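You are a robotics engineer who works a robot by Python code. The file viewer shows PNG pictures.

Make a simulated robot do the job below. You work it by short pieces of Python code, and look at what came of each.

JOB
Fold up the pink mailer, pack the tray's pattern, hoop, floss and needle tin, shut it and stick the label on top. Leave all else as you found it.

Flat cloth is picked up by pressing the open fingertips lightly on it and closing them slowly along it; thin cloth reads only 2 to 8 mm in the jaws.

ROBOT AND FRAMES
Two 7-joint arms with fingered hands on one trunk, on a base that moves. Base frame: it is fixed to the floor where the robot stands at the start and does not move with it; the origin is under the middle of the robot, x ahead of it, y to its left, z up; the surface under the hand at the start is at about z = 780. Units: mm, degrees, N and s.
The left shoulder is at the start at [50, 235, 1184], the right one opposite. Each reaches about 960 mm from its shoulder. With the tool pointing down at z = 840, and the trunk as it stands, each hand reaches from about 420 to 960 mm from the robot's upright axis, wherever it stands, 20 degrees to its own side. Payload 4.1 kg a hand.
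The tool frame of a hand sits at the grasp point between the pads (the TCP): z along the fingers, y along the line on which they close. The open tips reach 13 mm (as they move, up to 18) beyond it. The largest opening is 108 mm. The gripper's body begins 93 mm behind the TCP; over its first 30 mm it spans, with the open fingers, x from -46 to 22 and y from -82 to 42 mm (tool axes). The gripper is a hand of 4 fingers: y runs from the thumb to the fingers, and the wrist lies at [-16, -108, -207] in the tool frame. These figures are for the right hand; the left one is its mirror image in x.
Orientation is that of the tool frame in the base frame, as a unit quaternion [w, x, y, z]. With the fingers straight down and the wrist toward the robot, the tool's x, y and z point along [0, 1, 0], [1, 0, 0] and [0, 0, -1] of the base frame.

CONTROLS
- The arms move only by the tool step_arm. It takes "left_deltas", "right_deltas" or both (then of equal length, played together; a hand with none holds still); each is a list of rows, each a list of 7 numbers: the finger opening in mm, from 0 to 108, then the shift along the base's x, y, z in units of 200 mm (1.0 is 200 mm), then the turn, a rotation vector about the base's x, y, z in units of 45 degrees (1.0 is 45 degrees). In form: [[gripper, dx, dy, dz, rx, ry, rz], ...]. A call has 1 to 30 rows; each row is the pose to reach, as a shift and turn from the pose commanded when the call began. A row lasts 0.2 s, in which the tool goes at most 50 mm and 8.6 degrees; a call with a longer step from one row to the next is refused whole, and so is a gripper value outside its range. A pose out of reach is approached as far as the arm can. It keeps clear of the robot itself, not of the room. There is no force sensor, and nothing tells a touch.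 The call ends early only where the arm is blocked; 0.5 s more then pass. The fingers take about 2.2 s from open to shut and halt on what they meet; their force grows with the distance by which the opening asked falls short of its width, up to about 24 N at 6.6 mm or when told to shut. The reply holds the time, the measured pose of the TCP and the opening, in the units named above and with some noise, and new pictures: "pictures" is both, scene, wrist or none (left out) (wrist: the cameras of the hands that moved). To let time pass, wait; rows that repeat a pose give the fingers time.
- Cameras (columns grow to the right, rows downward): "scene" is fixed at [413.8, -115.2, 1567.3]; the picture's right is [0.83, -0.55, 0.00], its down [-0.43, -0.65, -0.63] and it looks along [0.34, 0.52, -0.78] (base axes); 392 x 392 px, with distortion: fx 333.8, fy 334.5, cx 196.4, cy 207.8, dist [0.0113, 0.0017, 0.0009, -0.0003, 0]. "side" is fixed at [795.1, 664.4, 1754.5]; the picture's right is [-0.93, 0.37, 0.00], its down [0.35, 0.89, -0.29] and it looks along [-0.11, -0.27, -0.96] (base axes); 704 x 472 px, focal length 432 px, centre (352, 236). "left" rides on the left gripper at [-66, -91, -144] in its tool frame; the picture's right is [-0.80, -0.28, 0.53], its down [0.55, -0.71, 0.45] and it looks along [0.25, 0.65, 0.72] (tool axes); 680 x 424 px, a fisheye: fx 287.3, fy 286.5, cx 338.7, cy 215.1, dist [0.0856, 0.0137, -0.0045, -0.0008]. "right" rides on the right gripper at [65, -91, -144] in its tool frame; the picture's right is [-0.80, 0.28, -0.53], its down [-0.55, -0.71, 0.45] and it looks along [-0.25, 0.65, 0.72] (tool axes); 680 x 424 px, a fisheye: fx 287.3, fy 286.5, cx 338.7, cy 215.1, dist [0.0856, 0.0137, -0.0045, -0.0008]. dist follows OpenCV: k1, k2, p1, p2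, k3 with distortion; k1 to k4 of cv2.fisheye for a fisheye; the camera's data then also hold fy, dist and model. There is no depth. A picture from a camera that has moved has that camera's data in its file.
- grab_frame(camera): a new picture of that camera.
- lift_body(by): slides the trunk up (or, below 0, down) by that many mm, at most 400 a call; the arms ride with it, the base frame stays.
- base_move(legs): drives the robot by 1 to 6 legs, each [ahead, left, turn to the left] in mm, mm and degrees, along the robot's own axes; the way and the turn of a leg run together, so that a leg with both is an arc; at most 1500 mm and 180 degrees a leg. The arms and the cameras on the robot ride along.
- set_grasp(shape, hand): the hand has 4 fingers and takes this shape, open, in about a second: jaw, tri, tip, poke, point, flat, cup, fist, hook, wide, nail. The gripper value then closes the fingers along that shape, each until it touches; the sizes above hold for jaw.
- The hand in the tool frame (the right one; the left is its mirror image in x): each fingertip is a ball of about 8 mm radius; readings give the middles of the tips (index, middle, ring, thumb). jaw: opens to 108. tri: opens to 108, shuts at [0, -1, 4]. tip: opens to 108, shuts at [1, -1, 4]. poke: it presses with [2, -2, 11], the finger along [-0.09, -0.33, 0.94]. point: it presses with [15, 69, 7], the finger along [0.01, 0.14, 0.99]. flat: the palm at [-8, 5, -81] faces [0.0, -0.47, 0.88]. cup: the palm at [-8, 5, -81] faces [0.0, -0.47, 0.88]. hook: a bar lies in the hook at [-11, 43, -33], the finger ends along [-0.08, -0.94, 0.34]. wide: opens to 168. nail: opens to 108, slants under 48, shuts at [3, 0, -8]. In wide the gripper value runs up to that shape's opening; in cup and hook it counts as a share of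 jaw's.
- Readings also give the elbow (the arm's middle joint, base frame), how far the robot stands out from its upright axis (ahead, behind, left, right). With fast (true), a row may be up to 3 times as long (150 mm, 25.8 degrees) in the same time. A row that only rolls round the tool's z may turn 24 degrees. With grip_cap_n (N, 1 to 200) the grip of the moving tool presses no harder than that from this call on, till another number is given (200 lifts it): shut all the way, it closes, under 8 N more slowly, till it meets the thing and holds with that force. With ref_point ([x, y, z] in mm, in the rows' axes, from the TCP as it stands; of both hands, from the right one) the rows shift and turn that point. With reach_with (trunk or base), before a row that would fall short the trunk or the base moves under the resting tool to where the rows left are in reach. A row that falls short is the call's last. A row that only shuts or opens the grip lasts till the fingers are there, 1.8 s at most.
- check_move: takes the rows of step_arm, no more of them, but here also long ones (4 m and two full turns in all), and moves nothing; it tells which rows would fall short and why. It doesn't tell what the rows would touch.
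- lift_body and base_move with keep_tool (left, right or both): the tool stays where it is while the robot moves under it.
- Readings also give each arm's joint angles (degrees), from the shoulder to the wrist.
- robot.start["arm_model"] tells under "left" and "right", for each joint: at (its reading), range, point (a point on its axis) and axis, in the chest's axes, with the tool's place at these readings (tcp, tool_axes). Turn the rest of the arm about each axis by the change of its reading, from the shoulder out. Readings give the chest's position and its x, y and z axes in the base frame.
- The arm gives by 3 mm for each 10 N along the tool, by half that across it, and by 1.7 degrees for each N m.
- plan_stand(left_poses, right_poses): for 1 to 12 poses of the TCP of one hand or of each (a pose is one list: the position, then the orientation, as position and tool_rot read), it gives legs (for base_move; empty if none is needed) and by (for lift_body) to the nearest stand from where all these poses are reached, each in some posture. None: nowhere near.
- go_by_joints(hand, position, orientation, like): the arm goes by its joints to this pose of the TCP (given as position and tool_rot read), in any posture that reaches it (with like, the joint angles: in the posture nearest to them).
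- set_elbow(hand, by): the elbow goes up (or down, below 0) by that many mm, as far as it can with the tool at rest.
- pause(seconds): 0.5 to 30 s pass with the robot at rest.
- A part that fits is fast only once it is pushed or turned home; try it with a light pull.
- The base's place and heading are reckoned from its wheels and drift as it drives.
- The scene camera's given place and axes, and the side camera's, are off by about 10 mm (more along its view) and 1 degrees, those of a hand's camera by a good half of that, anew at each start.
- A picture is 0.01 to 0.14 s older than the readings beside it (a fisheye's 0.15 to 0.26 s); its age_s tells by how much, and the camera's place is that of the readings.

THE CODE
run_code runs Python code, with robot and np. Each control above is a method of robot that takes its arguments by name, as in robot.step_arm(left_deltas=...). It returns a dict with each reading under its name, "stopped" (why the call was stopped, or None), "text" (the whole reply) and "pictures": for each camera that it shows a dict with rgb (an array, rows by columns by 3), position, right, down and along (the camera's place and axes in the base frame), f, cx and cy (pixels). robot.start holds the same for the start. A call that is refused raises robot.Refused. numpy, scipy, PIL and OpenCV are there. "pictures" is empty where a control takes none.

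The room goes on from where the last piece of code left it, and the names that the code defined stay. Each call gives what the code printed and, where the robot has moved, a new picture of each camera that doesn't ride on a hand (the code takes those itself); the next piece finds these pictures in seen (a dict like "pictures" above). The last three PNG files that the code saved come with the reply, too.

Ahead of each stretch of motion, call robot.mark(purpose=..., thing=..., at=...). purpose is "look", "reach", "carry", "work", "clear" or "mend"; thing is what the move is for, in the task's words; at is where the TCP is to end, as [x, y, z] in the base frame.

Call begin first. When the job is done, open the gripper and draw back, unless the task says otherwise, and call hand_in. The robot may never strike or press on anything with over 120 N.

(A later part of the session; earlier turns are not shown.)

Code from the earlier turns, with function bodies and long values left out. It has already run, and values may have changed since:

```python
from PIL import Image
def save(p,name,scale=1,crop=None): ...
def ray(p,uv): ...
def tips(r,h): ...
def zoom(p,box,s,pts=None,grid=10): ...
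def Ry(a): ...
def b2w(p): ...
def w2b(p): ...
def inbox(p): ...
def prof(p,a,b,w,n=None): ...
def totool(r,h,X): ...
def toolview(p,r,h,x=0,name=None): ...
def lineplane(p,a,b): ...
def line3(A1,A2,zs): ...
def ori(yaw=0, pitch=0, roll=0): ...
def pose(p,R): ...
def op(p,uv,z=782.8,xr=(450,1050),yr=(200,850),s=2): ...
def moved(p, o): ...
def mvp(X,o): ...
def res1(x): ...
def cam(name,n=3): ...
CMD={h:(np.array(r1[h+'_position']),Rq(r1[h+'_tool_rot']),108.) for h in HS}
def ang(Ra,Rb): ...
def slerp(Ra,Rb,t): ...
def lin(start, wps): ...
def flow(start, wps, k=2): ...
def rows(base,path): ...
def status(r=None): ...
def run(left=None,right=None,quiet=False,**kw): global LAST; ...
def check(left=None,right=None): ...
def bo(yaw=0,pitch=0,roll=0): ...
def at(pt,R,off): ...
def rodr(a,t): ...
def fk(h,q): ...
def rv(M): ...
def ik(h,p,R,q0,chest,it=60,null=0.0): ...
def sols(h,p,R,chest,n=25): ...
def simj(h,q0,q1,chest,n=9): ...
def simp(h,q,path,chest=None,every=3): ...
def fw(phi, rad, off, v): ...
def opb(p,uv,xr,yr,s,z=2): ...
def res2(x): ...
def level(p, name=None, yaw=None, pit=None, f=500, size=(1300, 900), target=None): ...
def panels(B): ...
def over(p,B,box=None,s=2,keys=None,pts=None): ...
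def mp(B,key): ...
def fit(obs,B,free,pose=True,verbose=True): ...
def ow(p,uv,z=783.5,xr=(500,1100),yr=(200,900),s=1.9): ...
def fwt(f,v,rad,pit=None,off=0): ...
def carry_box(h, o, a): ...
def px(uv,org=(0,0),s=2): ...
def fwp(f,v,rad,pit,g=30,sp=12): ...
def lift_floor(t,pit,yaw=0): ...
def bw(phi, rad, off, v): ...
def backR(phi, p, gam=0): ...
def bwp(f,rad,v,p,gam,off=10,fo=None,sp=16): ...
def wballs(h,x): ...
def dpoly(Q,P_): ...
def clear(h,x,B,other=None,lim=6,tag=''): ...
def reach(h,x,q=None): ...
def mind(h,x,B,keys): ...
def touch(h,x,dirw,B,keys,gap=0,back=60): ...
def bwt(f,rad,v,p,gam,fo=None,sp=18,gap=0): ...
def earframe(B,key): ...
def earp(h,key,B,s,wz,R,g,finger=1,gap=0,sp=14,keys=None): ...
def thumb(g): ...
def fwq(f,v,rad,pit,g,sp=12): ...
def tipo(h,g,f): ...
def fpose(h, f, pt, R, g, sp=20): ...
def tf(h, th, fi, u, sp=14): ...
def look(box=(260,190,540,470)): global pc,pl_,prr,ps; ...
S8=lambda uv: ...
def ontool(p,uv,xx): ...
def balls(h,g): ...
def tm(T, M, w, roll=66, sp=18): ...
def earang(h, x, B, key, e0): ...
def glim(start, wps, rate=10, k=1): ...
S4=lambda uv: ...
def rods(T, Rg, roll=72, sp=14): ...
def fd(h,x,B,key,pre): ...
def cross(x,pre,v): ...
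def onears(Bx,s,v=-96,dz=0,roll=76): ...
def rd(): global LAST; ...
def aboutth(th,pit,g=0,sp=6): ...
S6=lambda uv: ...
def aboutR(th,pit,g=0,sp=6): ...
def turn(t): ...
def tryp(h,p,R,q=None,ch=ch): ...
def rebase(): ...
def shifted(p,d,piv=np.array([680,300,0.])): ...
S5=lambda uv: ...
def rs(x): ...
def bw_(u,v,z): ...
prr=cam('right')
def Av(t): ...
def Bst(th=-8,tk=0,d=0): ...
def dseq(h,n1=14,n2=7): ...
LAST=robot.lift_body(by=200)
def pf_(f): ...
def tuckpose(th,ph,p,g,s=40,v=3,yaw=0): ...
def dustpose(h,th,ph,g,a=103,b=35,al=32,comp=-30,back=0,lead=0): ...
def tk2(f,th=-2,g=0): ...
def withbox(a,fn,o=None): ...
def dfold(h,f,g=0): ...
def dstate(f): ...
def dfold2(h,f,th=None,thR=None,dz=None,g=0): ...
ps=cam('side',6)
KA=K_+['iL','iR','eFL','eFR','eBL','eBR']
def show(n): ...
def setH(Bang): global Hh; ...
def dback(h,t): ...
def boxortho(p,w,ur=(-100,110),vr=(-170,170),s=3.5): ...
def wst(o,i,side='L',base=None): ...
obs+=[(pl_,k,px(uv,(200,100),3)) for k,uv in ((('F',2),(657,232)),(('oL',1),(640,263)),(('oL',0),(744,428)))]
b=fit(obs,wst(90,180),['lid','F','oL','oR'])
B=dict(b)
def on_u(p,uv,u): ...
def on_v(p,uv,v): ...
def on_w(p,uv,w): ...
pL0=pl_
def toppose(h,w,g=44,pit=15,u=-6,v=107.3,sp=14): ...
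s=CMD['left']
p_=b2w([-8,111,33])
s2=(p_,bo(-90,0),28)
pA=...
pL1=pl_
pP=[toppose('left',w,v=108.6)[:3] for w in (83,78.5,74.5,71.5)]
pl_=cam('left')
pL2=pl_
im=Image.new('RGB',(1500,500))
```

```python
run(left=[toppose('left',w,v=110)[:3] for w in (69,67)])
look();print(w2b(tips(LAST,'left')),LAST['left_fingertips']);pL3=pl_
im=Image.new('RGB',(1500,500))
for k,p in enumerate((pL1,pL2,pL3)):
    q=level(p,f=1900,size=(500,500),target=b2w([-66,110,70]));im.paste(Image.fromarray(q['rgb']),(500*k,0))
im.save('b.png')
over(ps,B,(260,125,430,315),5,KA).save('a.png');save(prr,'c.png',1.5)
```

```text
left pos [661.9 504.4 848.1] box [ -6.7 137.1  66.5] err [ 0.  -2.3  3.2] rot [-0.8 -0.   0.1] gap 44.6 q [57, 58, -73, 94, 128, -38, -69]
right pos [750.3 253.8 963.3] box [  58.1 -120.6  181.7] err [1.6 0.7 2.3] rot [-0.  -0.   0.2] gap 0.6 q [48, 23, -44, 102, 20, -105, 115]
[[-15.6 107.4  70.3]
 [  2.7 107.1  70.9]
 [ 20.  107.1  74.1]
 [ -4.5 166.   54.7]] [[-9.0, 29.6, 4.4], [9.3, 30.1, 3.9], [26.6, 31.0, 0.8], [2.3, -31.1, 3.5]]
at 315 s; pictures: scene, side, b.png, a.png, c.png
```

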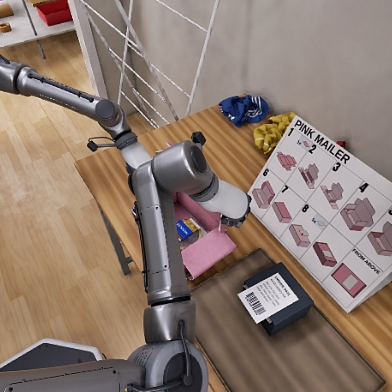

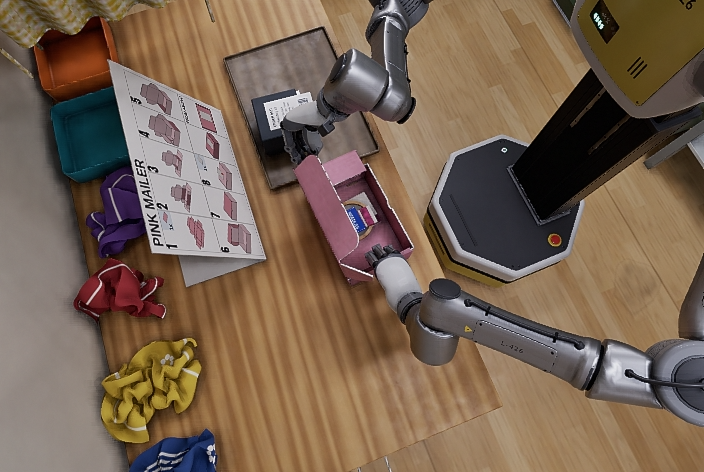

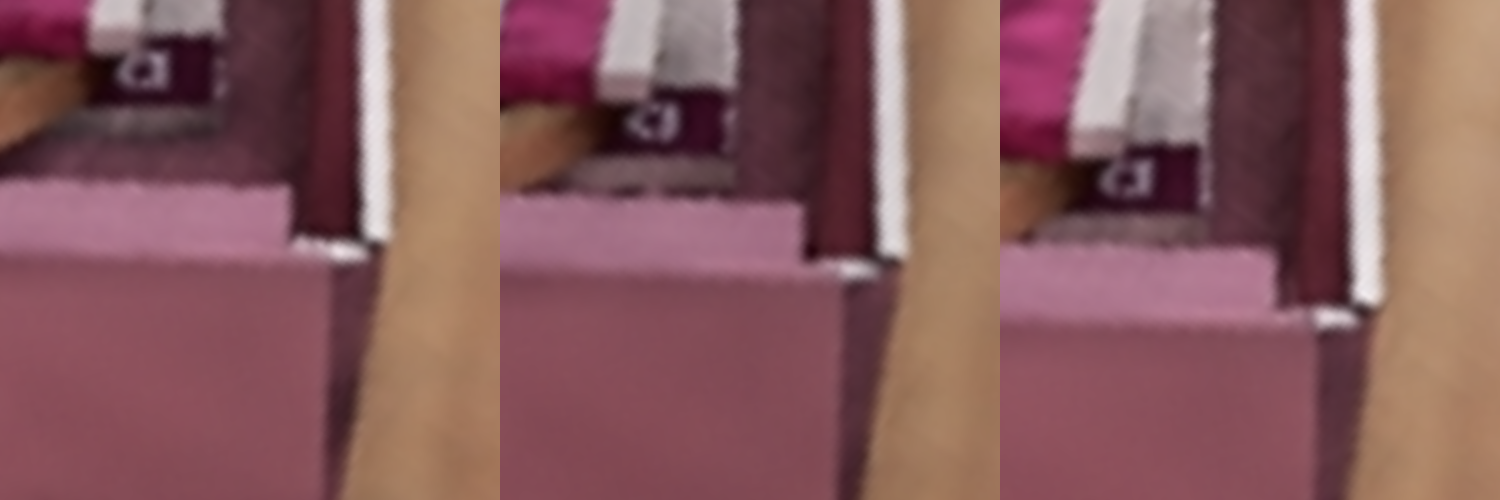

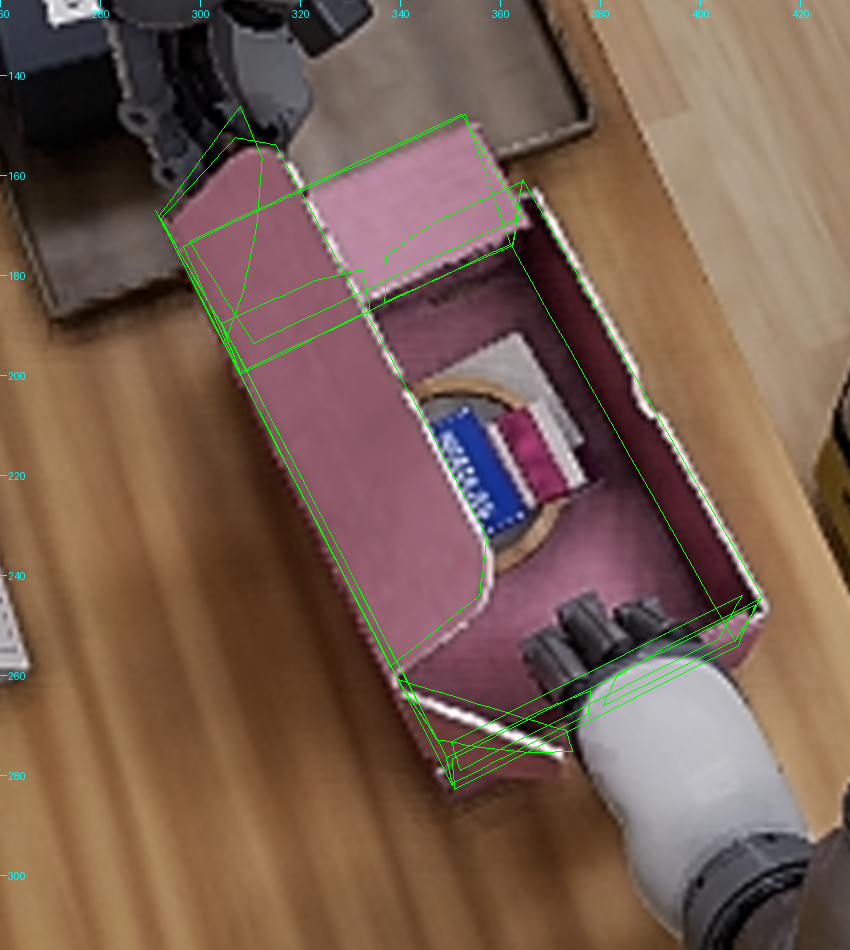

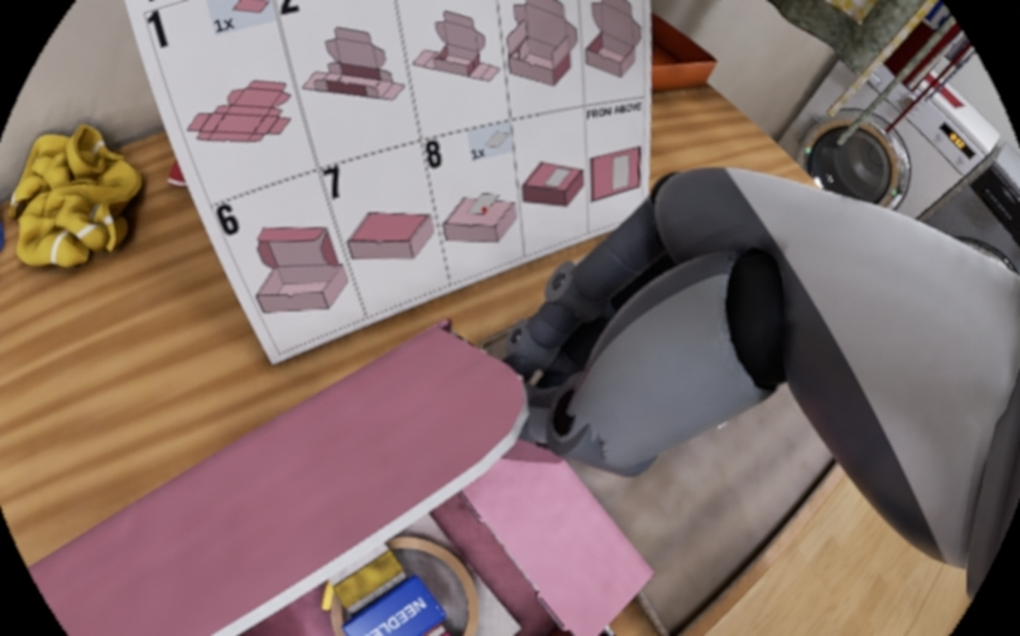

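```python
obs=[(ps,k,px(uv,(260,125),5)) for k,uv in ((('F',1),(535,189)),(('F',2),(764,608)),(('lid',2),(398,688)),(('lid',1),(163,224)),(('iR',0),(471,121)),(('B',2),(438,773)))]
q=zoom(pl_,(200,100,560,424),3,None,grid=20);q.save('a.png')
b=fit(obs,B,['lid','F','oR'])
over(pl_,b,(200,100,560,424),3,KA).save('b.png')
print(w2b(tips(LAST,'left')))
```

```text
{'o': array([683. , 374.1, 781.6]), 'a': np.float64(4.292123292889001)} {'F': 84.2, 'B': 88.4, 'eFL': 90.0, 'eFR': 90.0, 'eBL': 90.0, 'lid': -3.0, 'oL': 90.3, 'iL': 180.0, 'eBR': 90.0, 'oR': 47.7, 'iR': 116.2, 'tuck': 51.0, 'dL': 48.0, 'dR': 52.0} 
res [-0.3  0.1  1.2  1.9 -0.9  0.2  0.1 -3.  -1.4  1.4  1.5 -1.5]
[[-19.7 101.6  70.3]
 [ -1.4 101.7  70.9]
 [ 16.  102.   74.1]
 [ -9.5 160.5  54.7]]
at 315 s; pictures: a.png, b.png
```

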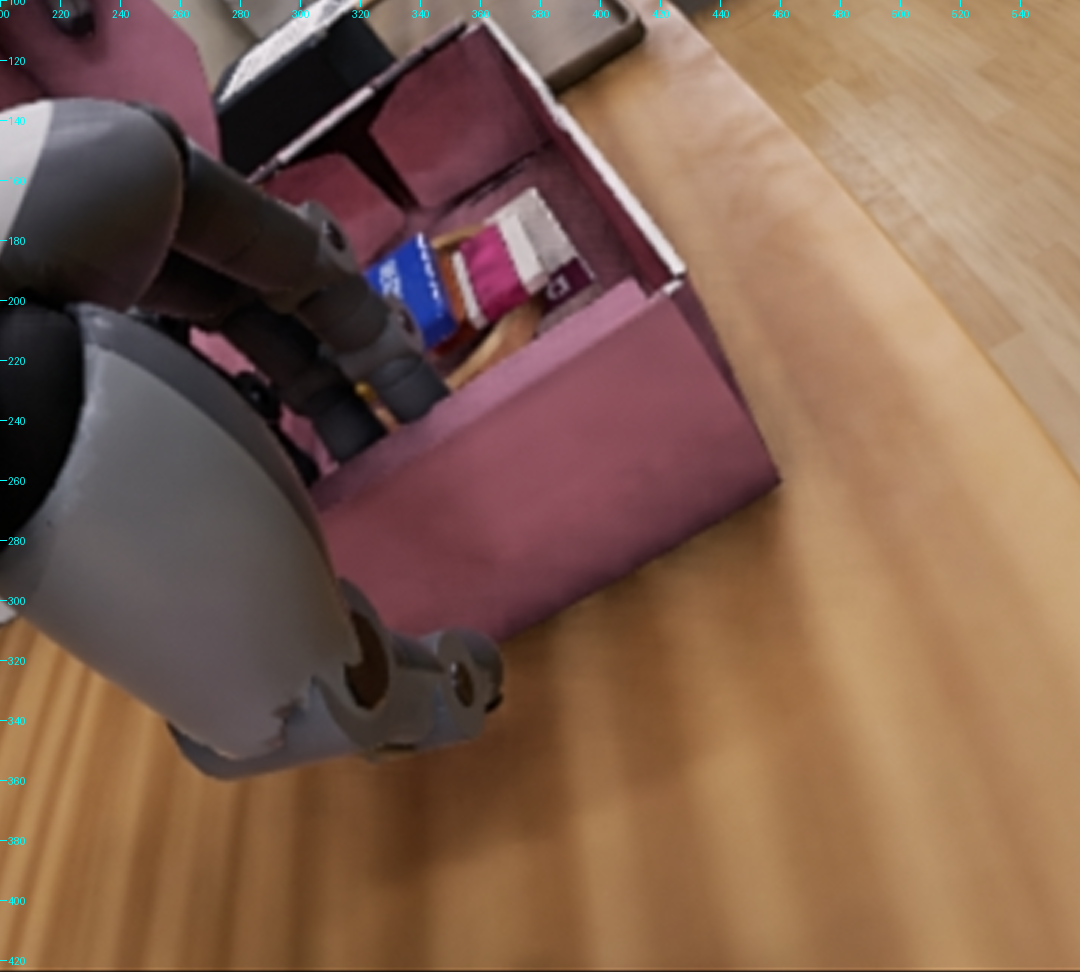

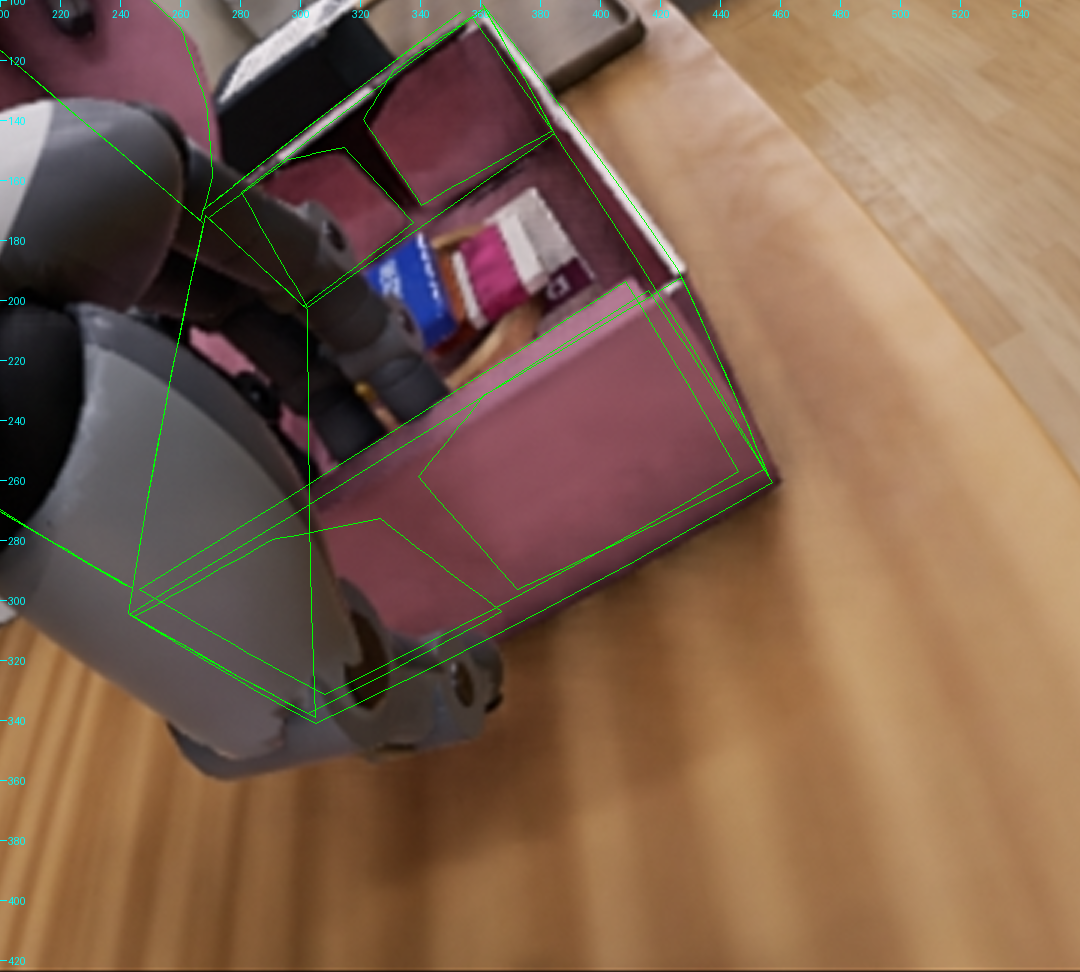

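```python
B=dict(b);B['F']=85.5;B['dR']=48;B['oL']=90
xa=tf('left',(124.3,50),(99.3,50),-14,6)
pLp=glim(CMD['left'],[(b2w([-12,120,58]),bo(-90,6),24,8),(xa[0],xa[1],0,6)],12,1)
for x in pLp: clear('left',x,B,CMD['right'],4,'L')
s=CMD['right'];s2=(s[0],s[1],26)
back=s[0]-42*(s[1]@np.array([0,0.15,1.]))
Rp=bo(90,-8)
def fp(v,w,g=86,R=None,sp=14,u=0): return fpose('right','m',[u,-v,w],Rp if R is None else R,g,sp)
pR=[s2]+glim(s2,[(back,s[1],36,14),(b2w([-15,-150,215]),bo(-10,0,10),50,20),(b2w([-25,-140,170]),bo(50,0,0),70,10),fp(76,110,sp=14)],10,1)
for x in pR: clear('right',x,B,pLp[-1],7,str(np.round(w2b(x[0]))))
pR2=flow(pR[-1],[fp(77,60,sp=22),fp(81,32,sp=14),fp(81,18,sp=7)],1)+lin(fp(81,18)[:3],[fp(64,18,sp=6)])
for x in pR2: clear('right',x,B,pLp[-1],7,'P'+str(np.round(w2b(x[0]))))
check(right=pR+pR2)
q=simp('right',np.array(LAST['right_joint angles']),pR+pR2,every=5)
```

```text
L eFL:itip 1; eBL:rtip 1; dL:palm 1; oL:rtip 3; iL:rtip -3
L eFL:itip 3; eBL:rtip 3; dL:palm 2; iL:rtip -1
L eFL:itip 2; eBL:rtip 2; dL:palm 2; iL:rtip -2
L eFL:ttip -2; eBL:rtip 0; dL:palm 4; oL:ttip -4; iL:itip -4
[  57. -126.  179.] dR:rtip 3
[  54. -128.  189.] dR:rtip 5
[  51. -130.  199.] dR:mtip 7
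[  48. -133.  209.] 
[  43. -135.  216.] 
[  36. -137.  218.] 
[  28. -139.  218.] 
[  19. -141.  217.] 
[  11. -144.  217.] 
[   2. -146.  216.] 
[  -6. -148.  216.] 
[ -13. -149.  214.] 
[ -16. -149.  209.] 
[ -17. -147.  204.] 
[ -19. -146.  198.] 
[ -20. -145.  192.] 
[ -21. -144.  187.] dR:r2 0
[ -23. -142.  181.] dR:r2 1
[ -24. -141.  176.] 
[ -24. -140.  169.] 
[ -22. -138.  162.] 
[ -20. -135.  154.] 
[ -18. -133.  145.] 
[ -15. -130.  137.] 
[ -12. -128.  129.] 
[ -10. -125.  121.] 
P[ -10. -126.  104.] 
P[ -10. -126.   88.] 
P[ -10. -127.   73.] dR:palm 4
P[ -10. -128.   62.] dR:palm 1
P[ -10. -129.   52.] dR:palm -0
P[ -10. -130.   44.] dR:palm -1; iR:i1 6
P[ -10. -130.   36.] dR:palm -1; iR:i0 2
P[ -10. -130.   29.] dR:palm -2; oR:t2 6; iR:i0 2
P[ -10. -125.   29.] dR:palm -2; oR:t2 1; iR:t1 1
P[ -10. -119.   29.] dR:palm -1; oR:t2 -5; iR:t1 -3
P[ -10. -113.   29.] dR:flange -2; oR:t2 -9; iR:t2 -6
37 rows: every row is in reach
right fingertips at the last pose, as now bent (base frame): [[674.0, 262.0, 808.0], [692.0, 264.0, 808.0], [710.0, 264.0, 812.0], [682.0, 251.0, 811.0]]
0 [48, 24, -46, 101, 22, -105, 117] e0.000 mg 10 elbow [ 441.1    4.3 1035.4]
5 [56, 36, -55, 111, 35, -102, 123] e0.000 mg 13 elbow [ 460.7  -55.3 1106.2]
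10 [62, 51, -69, 122, 37, -82, 102] e0.000 mg 22 elbow [ 445.  -125.4 1174.7]
15 [63, 57, -74, 121, 42, -58, 66] e0.000 mg 23 elbow [ 427.6 -153.3 1194.7]
20 [68, 56, -79, 113, 69, -43, 16] e0.000 mg 31 elbow [ 442.8 -140.8 1219.8]
25 [69, 44, -75, 95, 97, -57, -36] e0.000 mg 49 elbow [ 479.4  -78.7 1196.2]
30 [61, 40, -71, 90, 90, -57, -40] e0.000 mg 54 elbow [ 467.7  -68.  1136.9]
35 [58, 37, -69, 87, 87, -59, -41] e0.000 mg 56 elbow [ 462.6  -55.1 1110.1]
36 [58, 36, -68, 87, 86, -59, -41] e0.000 mg 56 elbow [ 463.2  -51.3 1107.6]
at 315 s; pictures: scene, side
```

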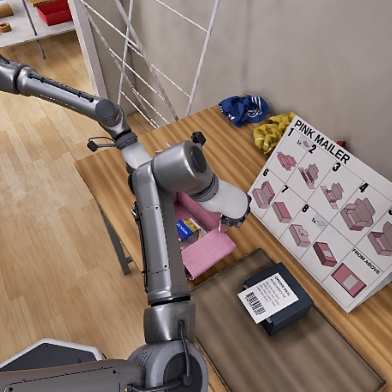

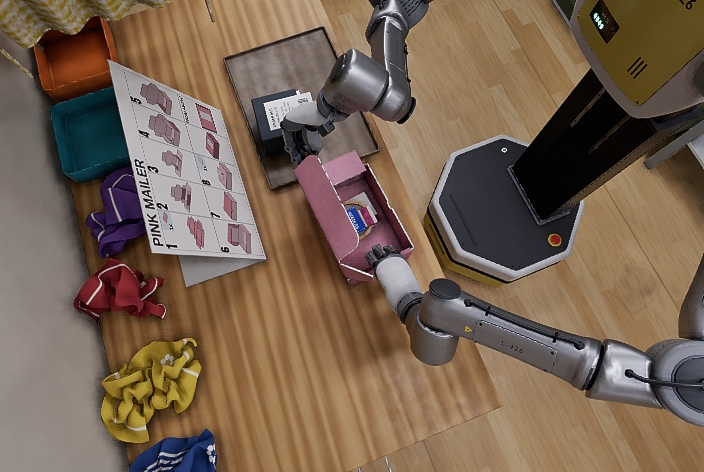

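```python
Rp=bo(84,-6)
def fp(v,w,g=102,R=None,sp=14,u=-1): return fpose('right','m',[u,-v,w],Rp if R is None else R,g,sp)
pR=[s2]*3+glim(s2,[(back,s[1],40,16),(b2w([-25,-150,220]),bo(-10,0,10),60,22),(b2w([-35,-143,180]),bo(48,0,0),85,12),fp(75,112,sp=16)],10,1)
for x in pR[3:]: clear('right',x,B,pLp[-1],5,str(np.round(w2b(x[0]))))
robot.mark(purpose='mend',thing='hoop',at=fp(64,18)[0].round().tolist())
run(left=pLp,right=pR,grip_cap_n=200)
look()
over(ps,B,(260,125,430,315),5,KA).save('a.png');over(prr,B,None,2,KA).save('b.png');boxortho(prr,19.5).save('c.png')
print(w2b(tips(LAST,'left')),w2b(tips(LAST,'right')))
```

```text
[  53. -129.  193.] 
[  49. -132.  206.] 
[  43. -135.  216.] 
[  35. -137.  219.] 
[  25. -139.  219.] 
[  15. -141.  219.] 
[   5. -144.  220.] 
[  -5. -146.  220.] 
[ -15. -148.  220.] 
[ -23. -149.  219.] 
[ -26. -149.  215.] 
[ -28. -148.  210.] 
[ -29. -147.  205.] 
[ -30. -146.  200.] 
[ -31. -146.  195.] 
[ -32. -145.  190.] 
[ -34. -144.  185.] 
[ -34. -143.  178.] 
[ -31. -141.  168.] 
[ -28. -139.  157.] 
[ -24. -136.  145.] 
[ -21. -134.  134.] 
[ -17. -132.  122.] 
left pos [660.7 484.1 835. ] box [-14.  111.3  53.4] err [0.  0.  0.4] rot [-0.2  0.2  0.3] gap 22.4 q [71, 54, -93, 98, 110, -32, -44]
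right pos [676.  241.4 905. ] box [ -16.9 -131.8  123.4] err [ 0.2 -0.   1.3] rot [ 0.3  0.4 -0. ] gap 101.9 q [58, 44, -59, 99, 86, -65, -29]
[[-22.5  88.3  49.2]
 [ -5.1  87.4  50.7]
 [ 12.2  89.9  54. ]
 [-15.5 118.4  51. ]] [[ -19.8  -73.8  112.7]
 [  -1.1  -75.5  113.7]
 [  16.6  -76.9  116.1]
 [ -16.5 -190.4  126.1]]
at 321 s; pictures: scene, side, a.png, b.png, c.png
```

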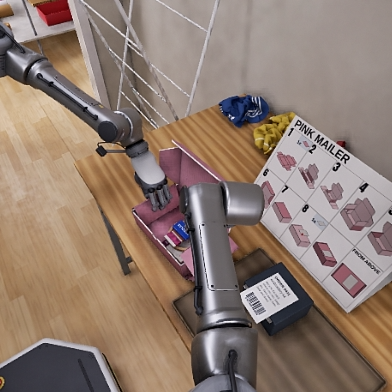

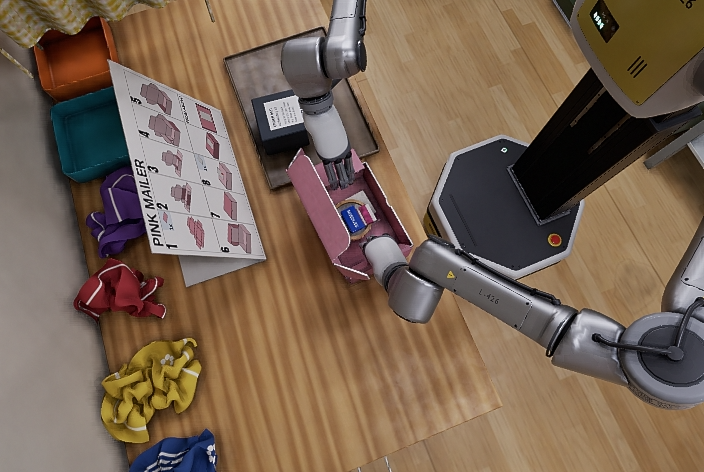

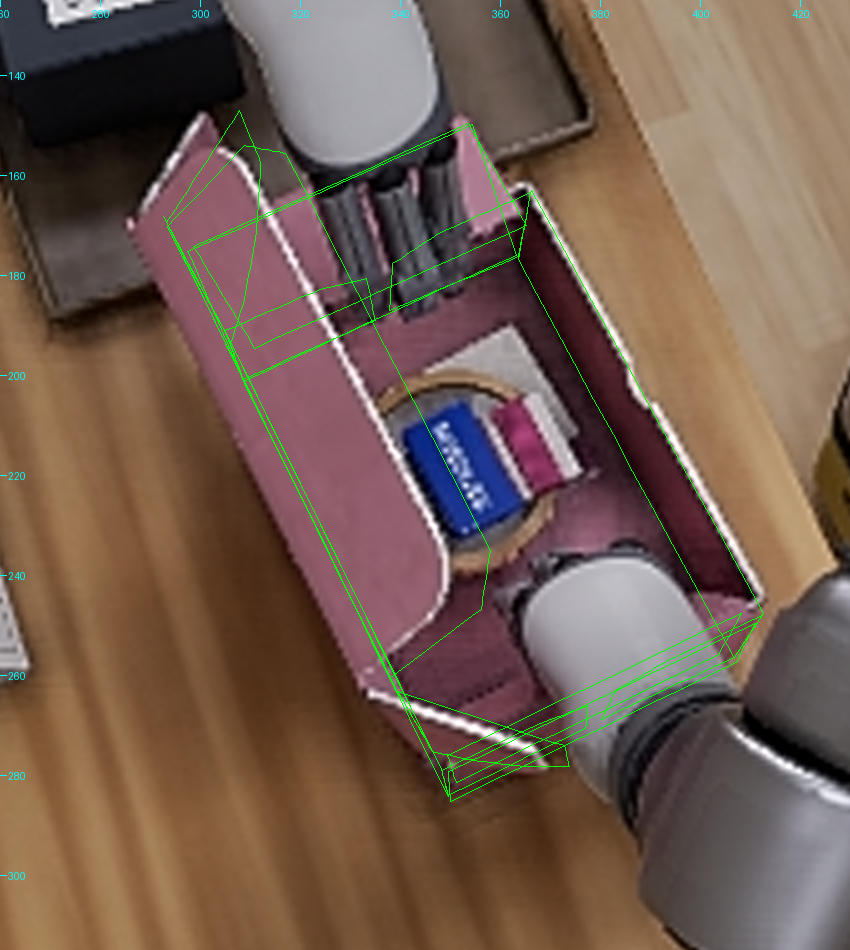

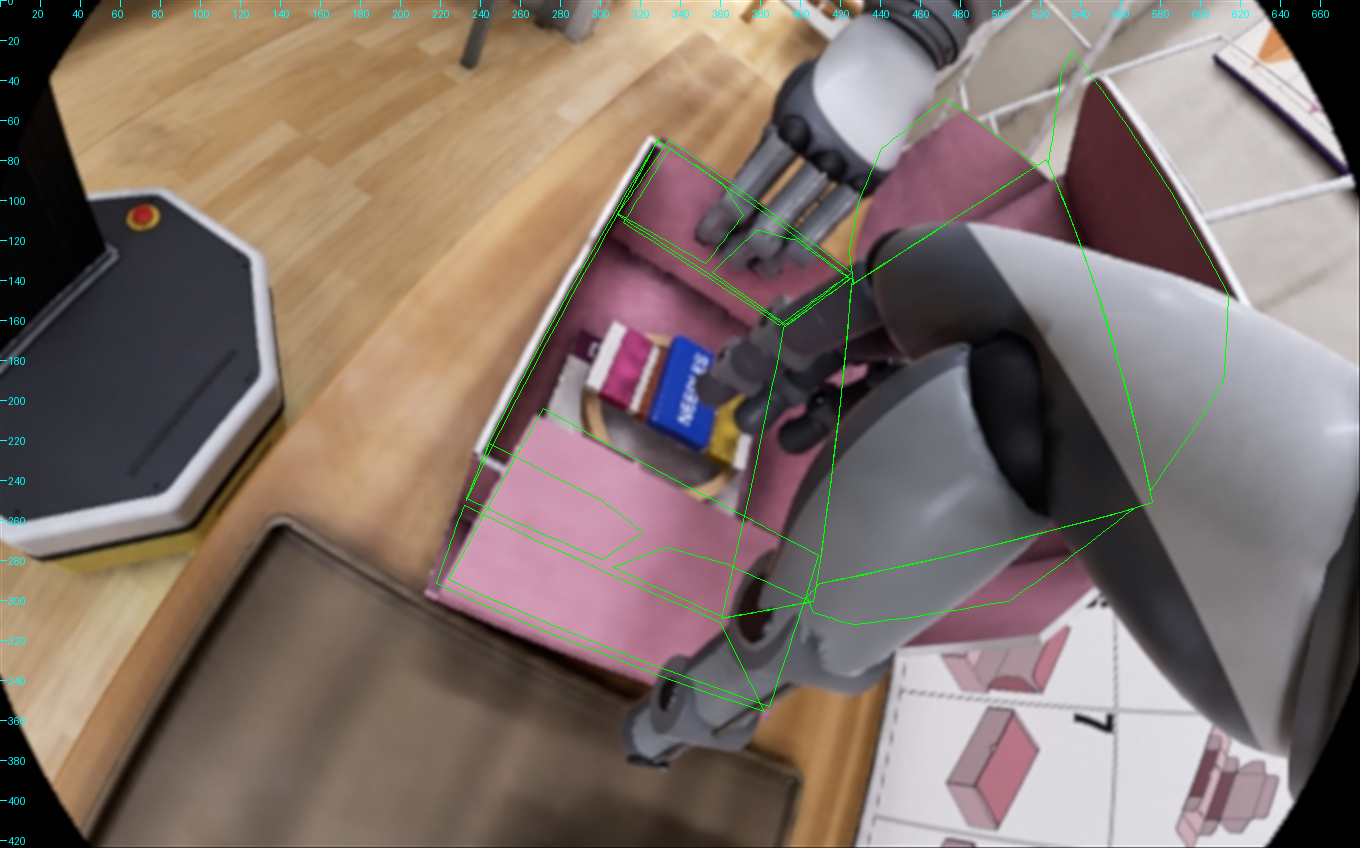

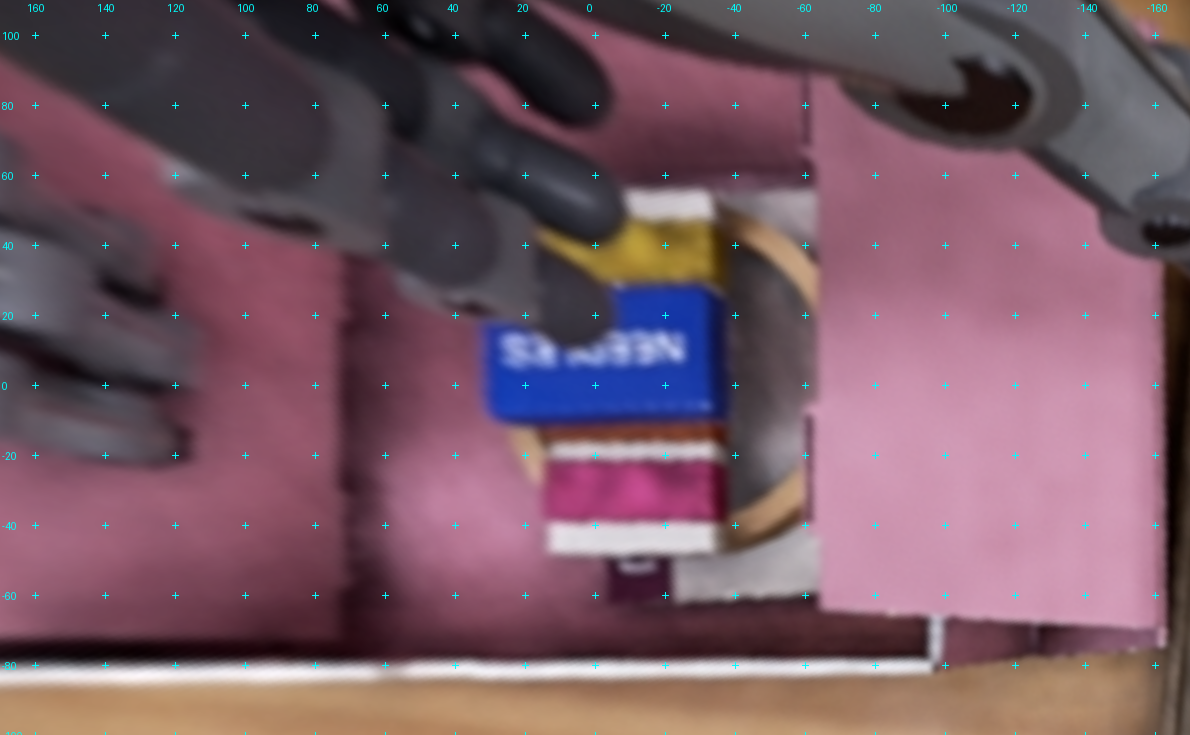

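```python
prr=cam('right',8)
obs=[(ps,k,px(uv,(260,125),5)) for k,uv in ((('F',1),(525,185)),(('F',2),(763,598)),(('lid',2),(364,686)),(('lid',1),(131,224)),(('iR',0),(464,118)))]
obs+=[(prr,k,px(uv,(0,0),2)) for k,uv in ((('F',2),(652,141)),(('F',1),(478,455)),(('iR',1),(540,415)),(('oR',1),(426,594)),(('lid',2),(1064,178)))]
b=fit(obs,B,['lid','F','oR','iR'])
level(prr,'a.png',f=1500,size=(1200,800),target=b2w([0,100,30]))
print(w2b(prr['position']),w2b(tips(LAST,'left')),LAST['left_fingertips'])
boxortho(prr,4,(-90,90),(40,140),7).save('b.png')
zoom(ps,(330,235,420,295),10,None,grid=10).save('c.png')
```

```text
{'o': array([681.9, 368.5, 781.6]), 'a': np.float64(4.745361550637277)} {'F': 85.3, 'B': 88.4, 'eFL': 90.0, 'eFR': 90.0, 'eBL': 90.0, 'lid': -8.1, 'oL': 90.0, 'iL': 180.0, 'eBR': 90.0, 'oR': 49.5, 'iR': 112.5, 'tuck': 51.0, 'dL': 48.0, 'dR': 48.0} 
res [ 0.9 -2.8 -0.4  0.4 -0.   1.7 -0.4 -1.1  0.2 -1.6  0.4 -0.3  1.  -0.3 -0.3 -0.   1.9  0.1 -4.3  0.4]
[ -87.9 -196.1  264. ] [[-20.2  93.9  49.2]
 [ -2.8  92.9  50.7]
 [ 14.5  95.3  54. ]
 [-13.  124.   51. ]] [[-8.6, 23.0, 4.3], [8.8, 24.0, 2.8], [26.1, 21.6, -0.6], [-1.5, -7.1, 2.4]]
at 321 s; pictures: a.png, b.png, c.png
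```

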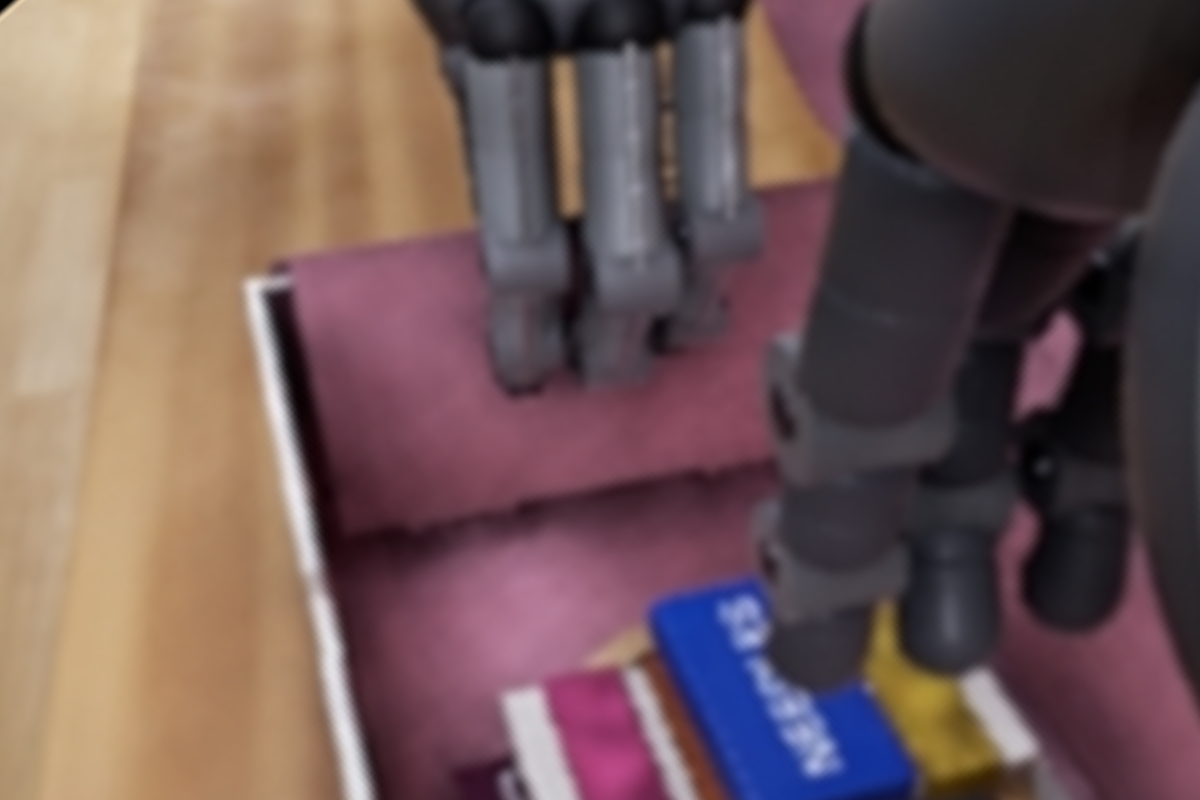

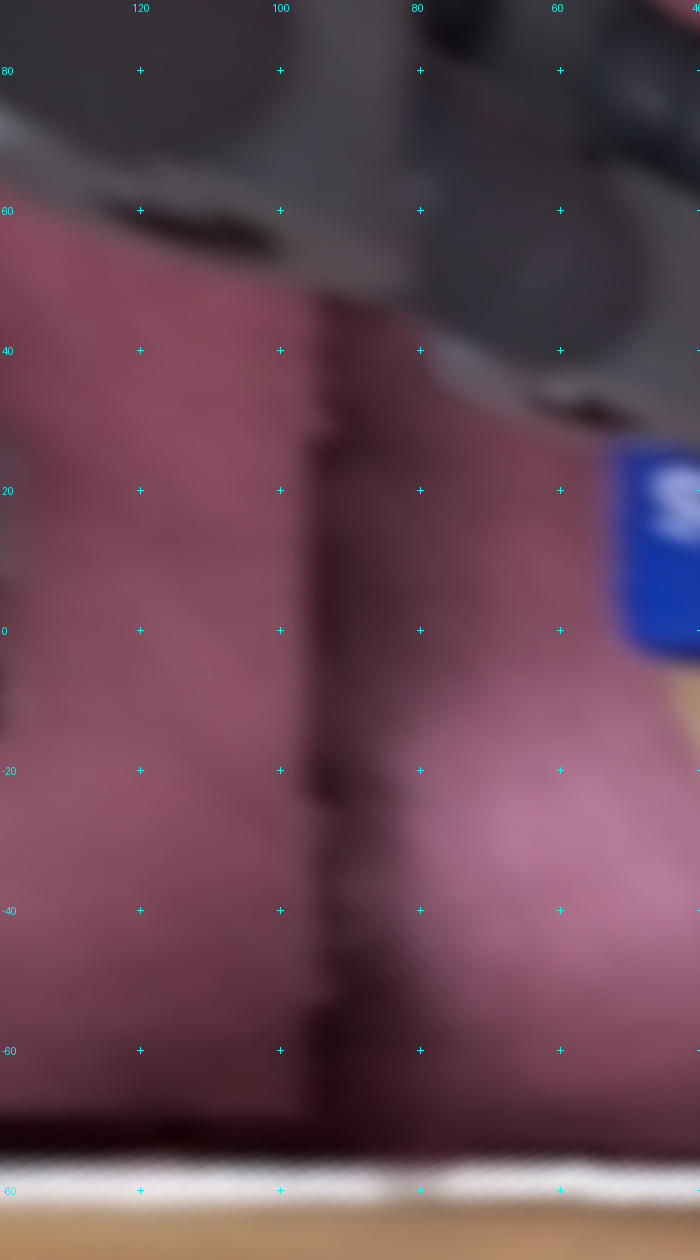

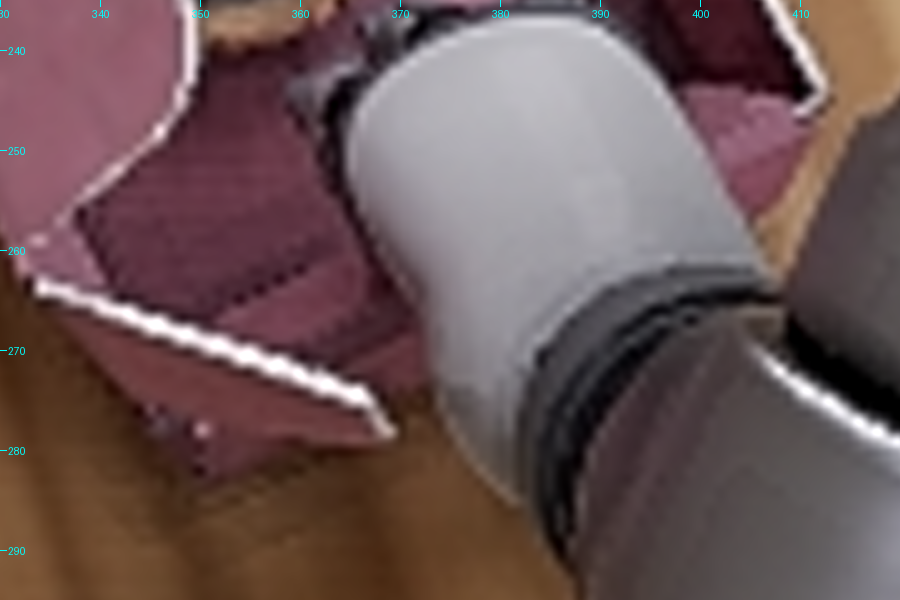

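```python
B=dict(b)
for w in (4,8,12,16,20,25):
    print(w,'side',on_w(ps,np.array([356.,263.3]),w),'right v',-196.1+(96+196.1)*(264-w)/260)
print('spine',on_w(ps,np.array([366.,266.3]),75),on_w(ps,np.array([367.,270.3]),75))
for i_ in (150,155,160,165): print(i_,panels(wst(90,i_))['iL'][1])
pl_=cam('left',4);over(pl_,wst(90,158),(200,100,560,424),3,KA).save('a.png')
```

```text
4 side [41.6 80.5  4. ] right v 96.00000000000003
8 side [42.  81.3  8. ] right v 91.50615384615386
12 side [42.4 82.1 12. ] right v 87.01230769230776
16 side [42.8 82.9 16. ] right v 82.51846153846154
20 side [43.2 83.8 20. ] right v 78.02461538461543
25 side [43.7 84.8 25. ] right v 72.40730769230774
spine [ 32.6 110.6  75. ] [ 34.6 119.3  75. ]
150 [-68.   74.   14.7]
155 [-68.   79.3  11.6]
160 [-68.   84.8   9. ]
165 [-68.   90.6   6.9]
at 321 s; pictures: a.png
```

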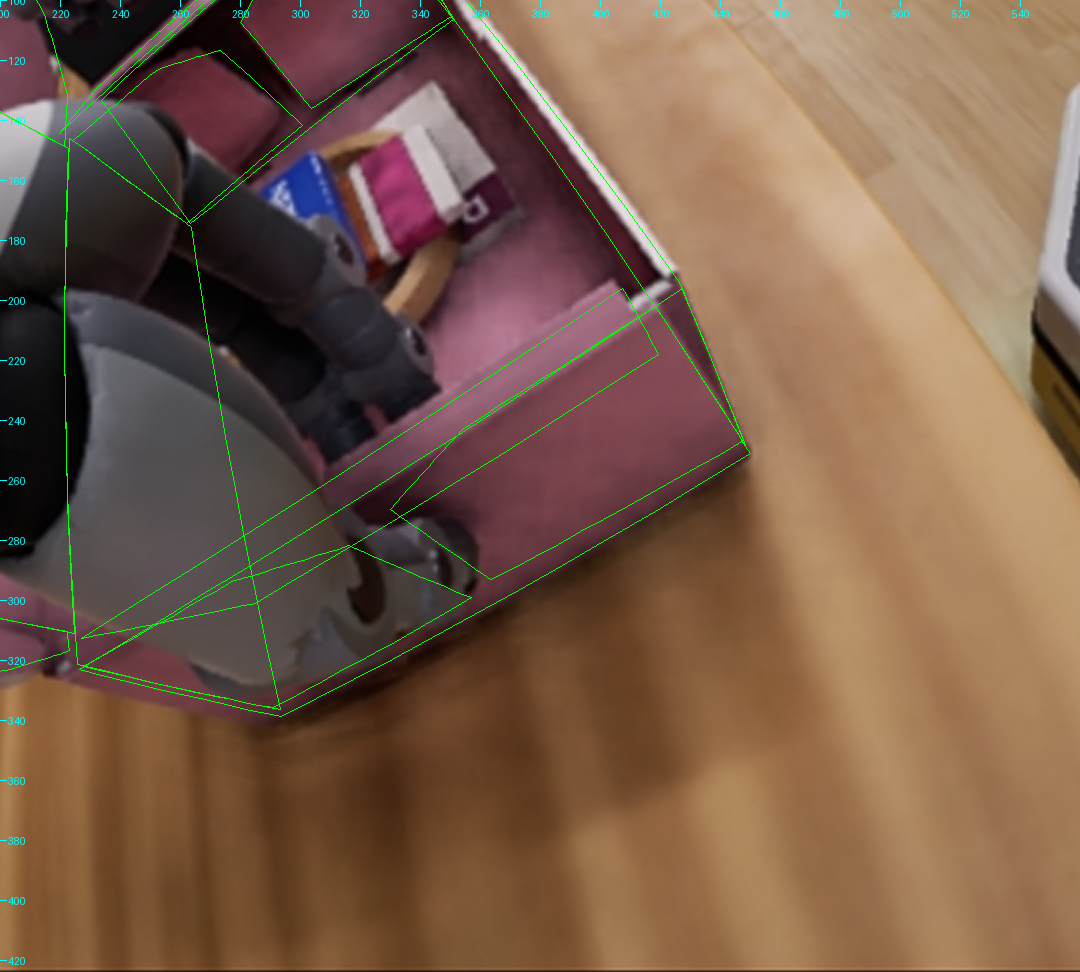

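```python
im=Image.new('RGB',(1400,700))
im.paste(zoom(pl_,(220,60,360,200),5,None,grid=20),(0,0));im.paste(over(pl_,B,(220,60,360,200),5,KA),(700,0));im.save('a.png')
im=Image.new('RGB',(1400,700))
im.paste(zoom(prr,(380,80,480,180),7,None,grid=20),(0,0));im.paste(over(prr,B,(380,80,480,180),7,KA),(700,0));im.save('b.png')
pc=cam('scene',6);im=Image.new('RGB',(1400,1000))
im.paste(zoom(pc,(125,130,225,290),6,None,grid=10),(0,0));im.paste(over(pc,B,(125,130,225,290),6,KA),(700,0));im.save('c.png')
```

```text
at 321 s; pictures: a.png, b.png, c.png
```

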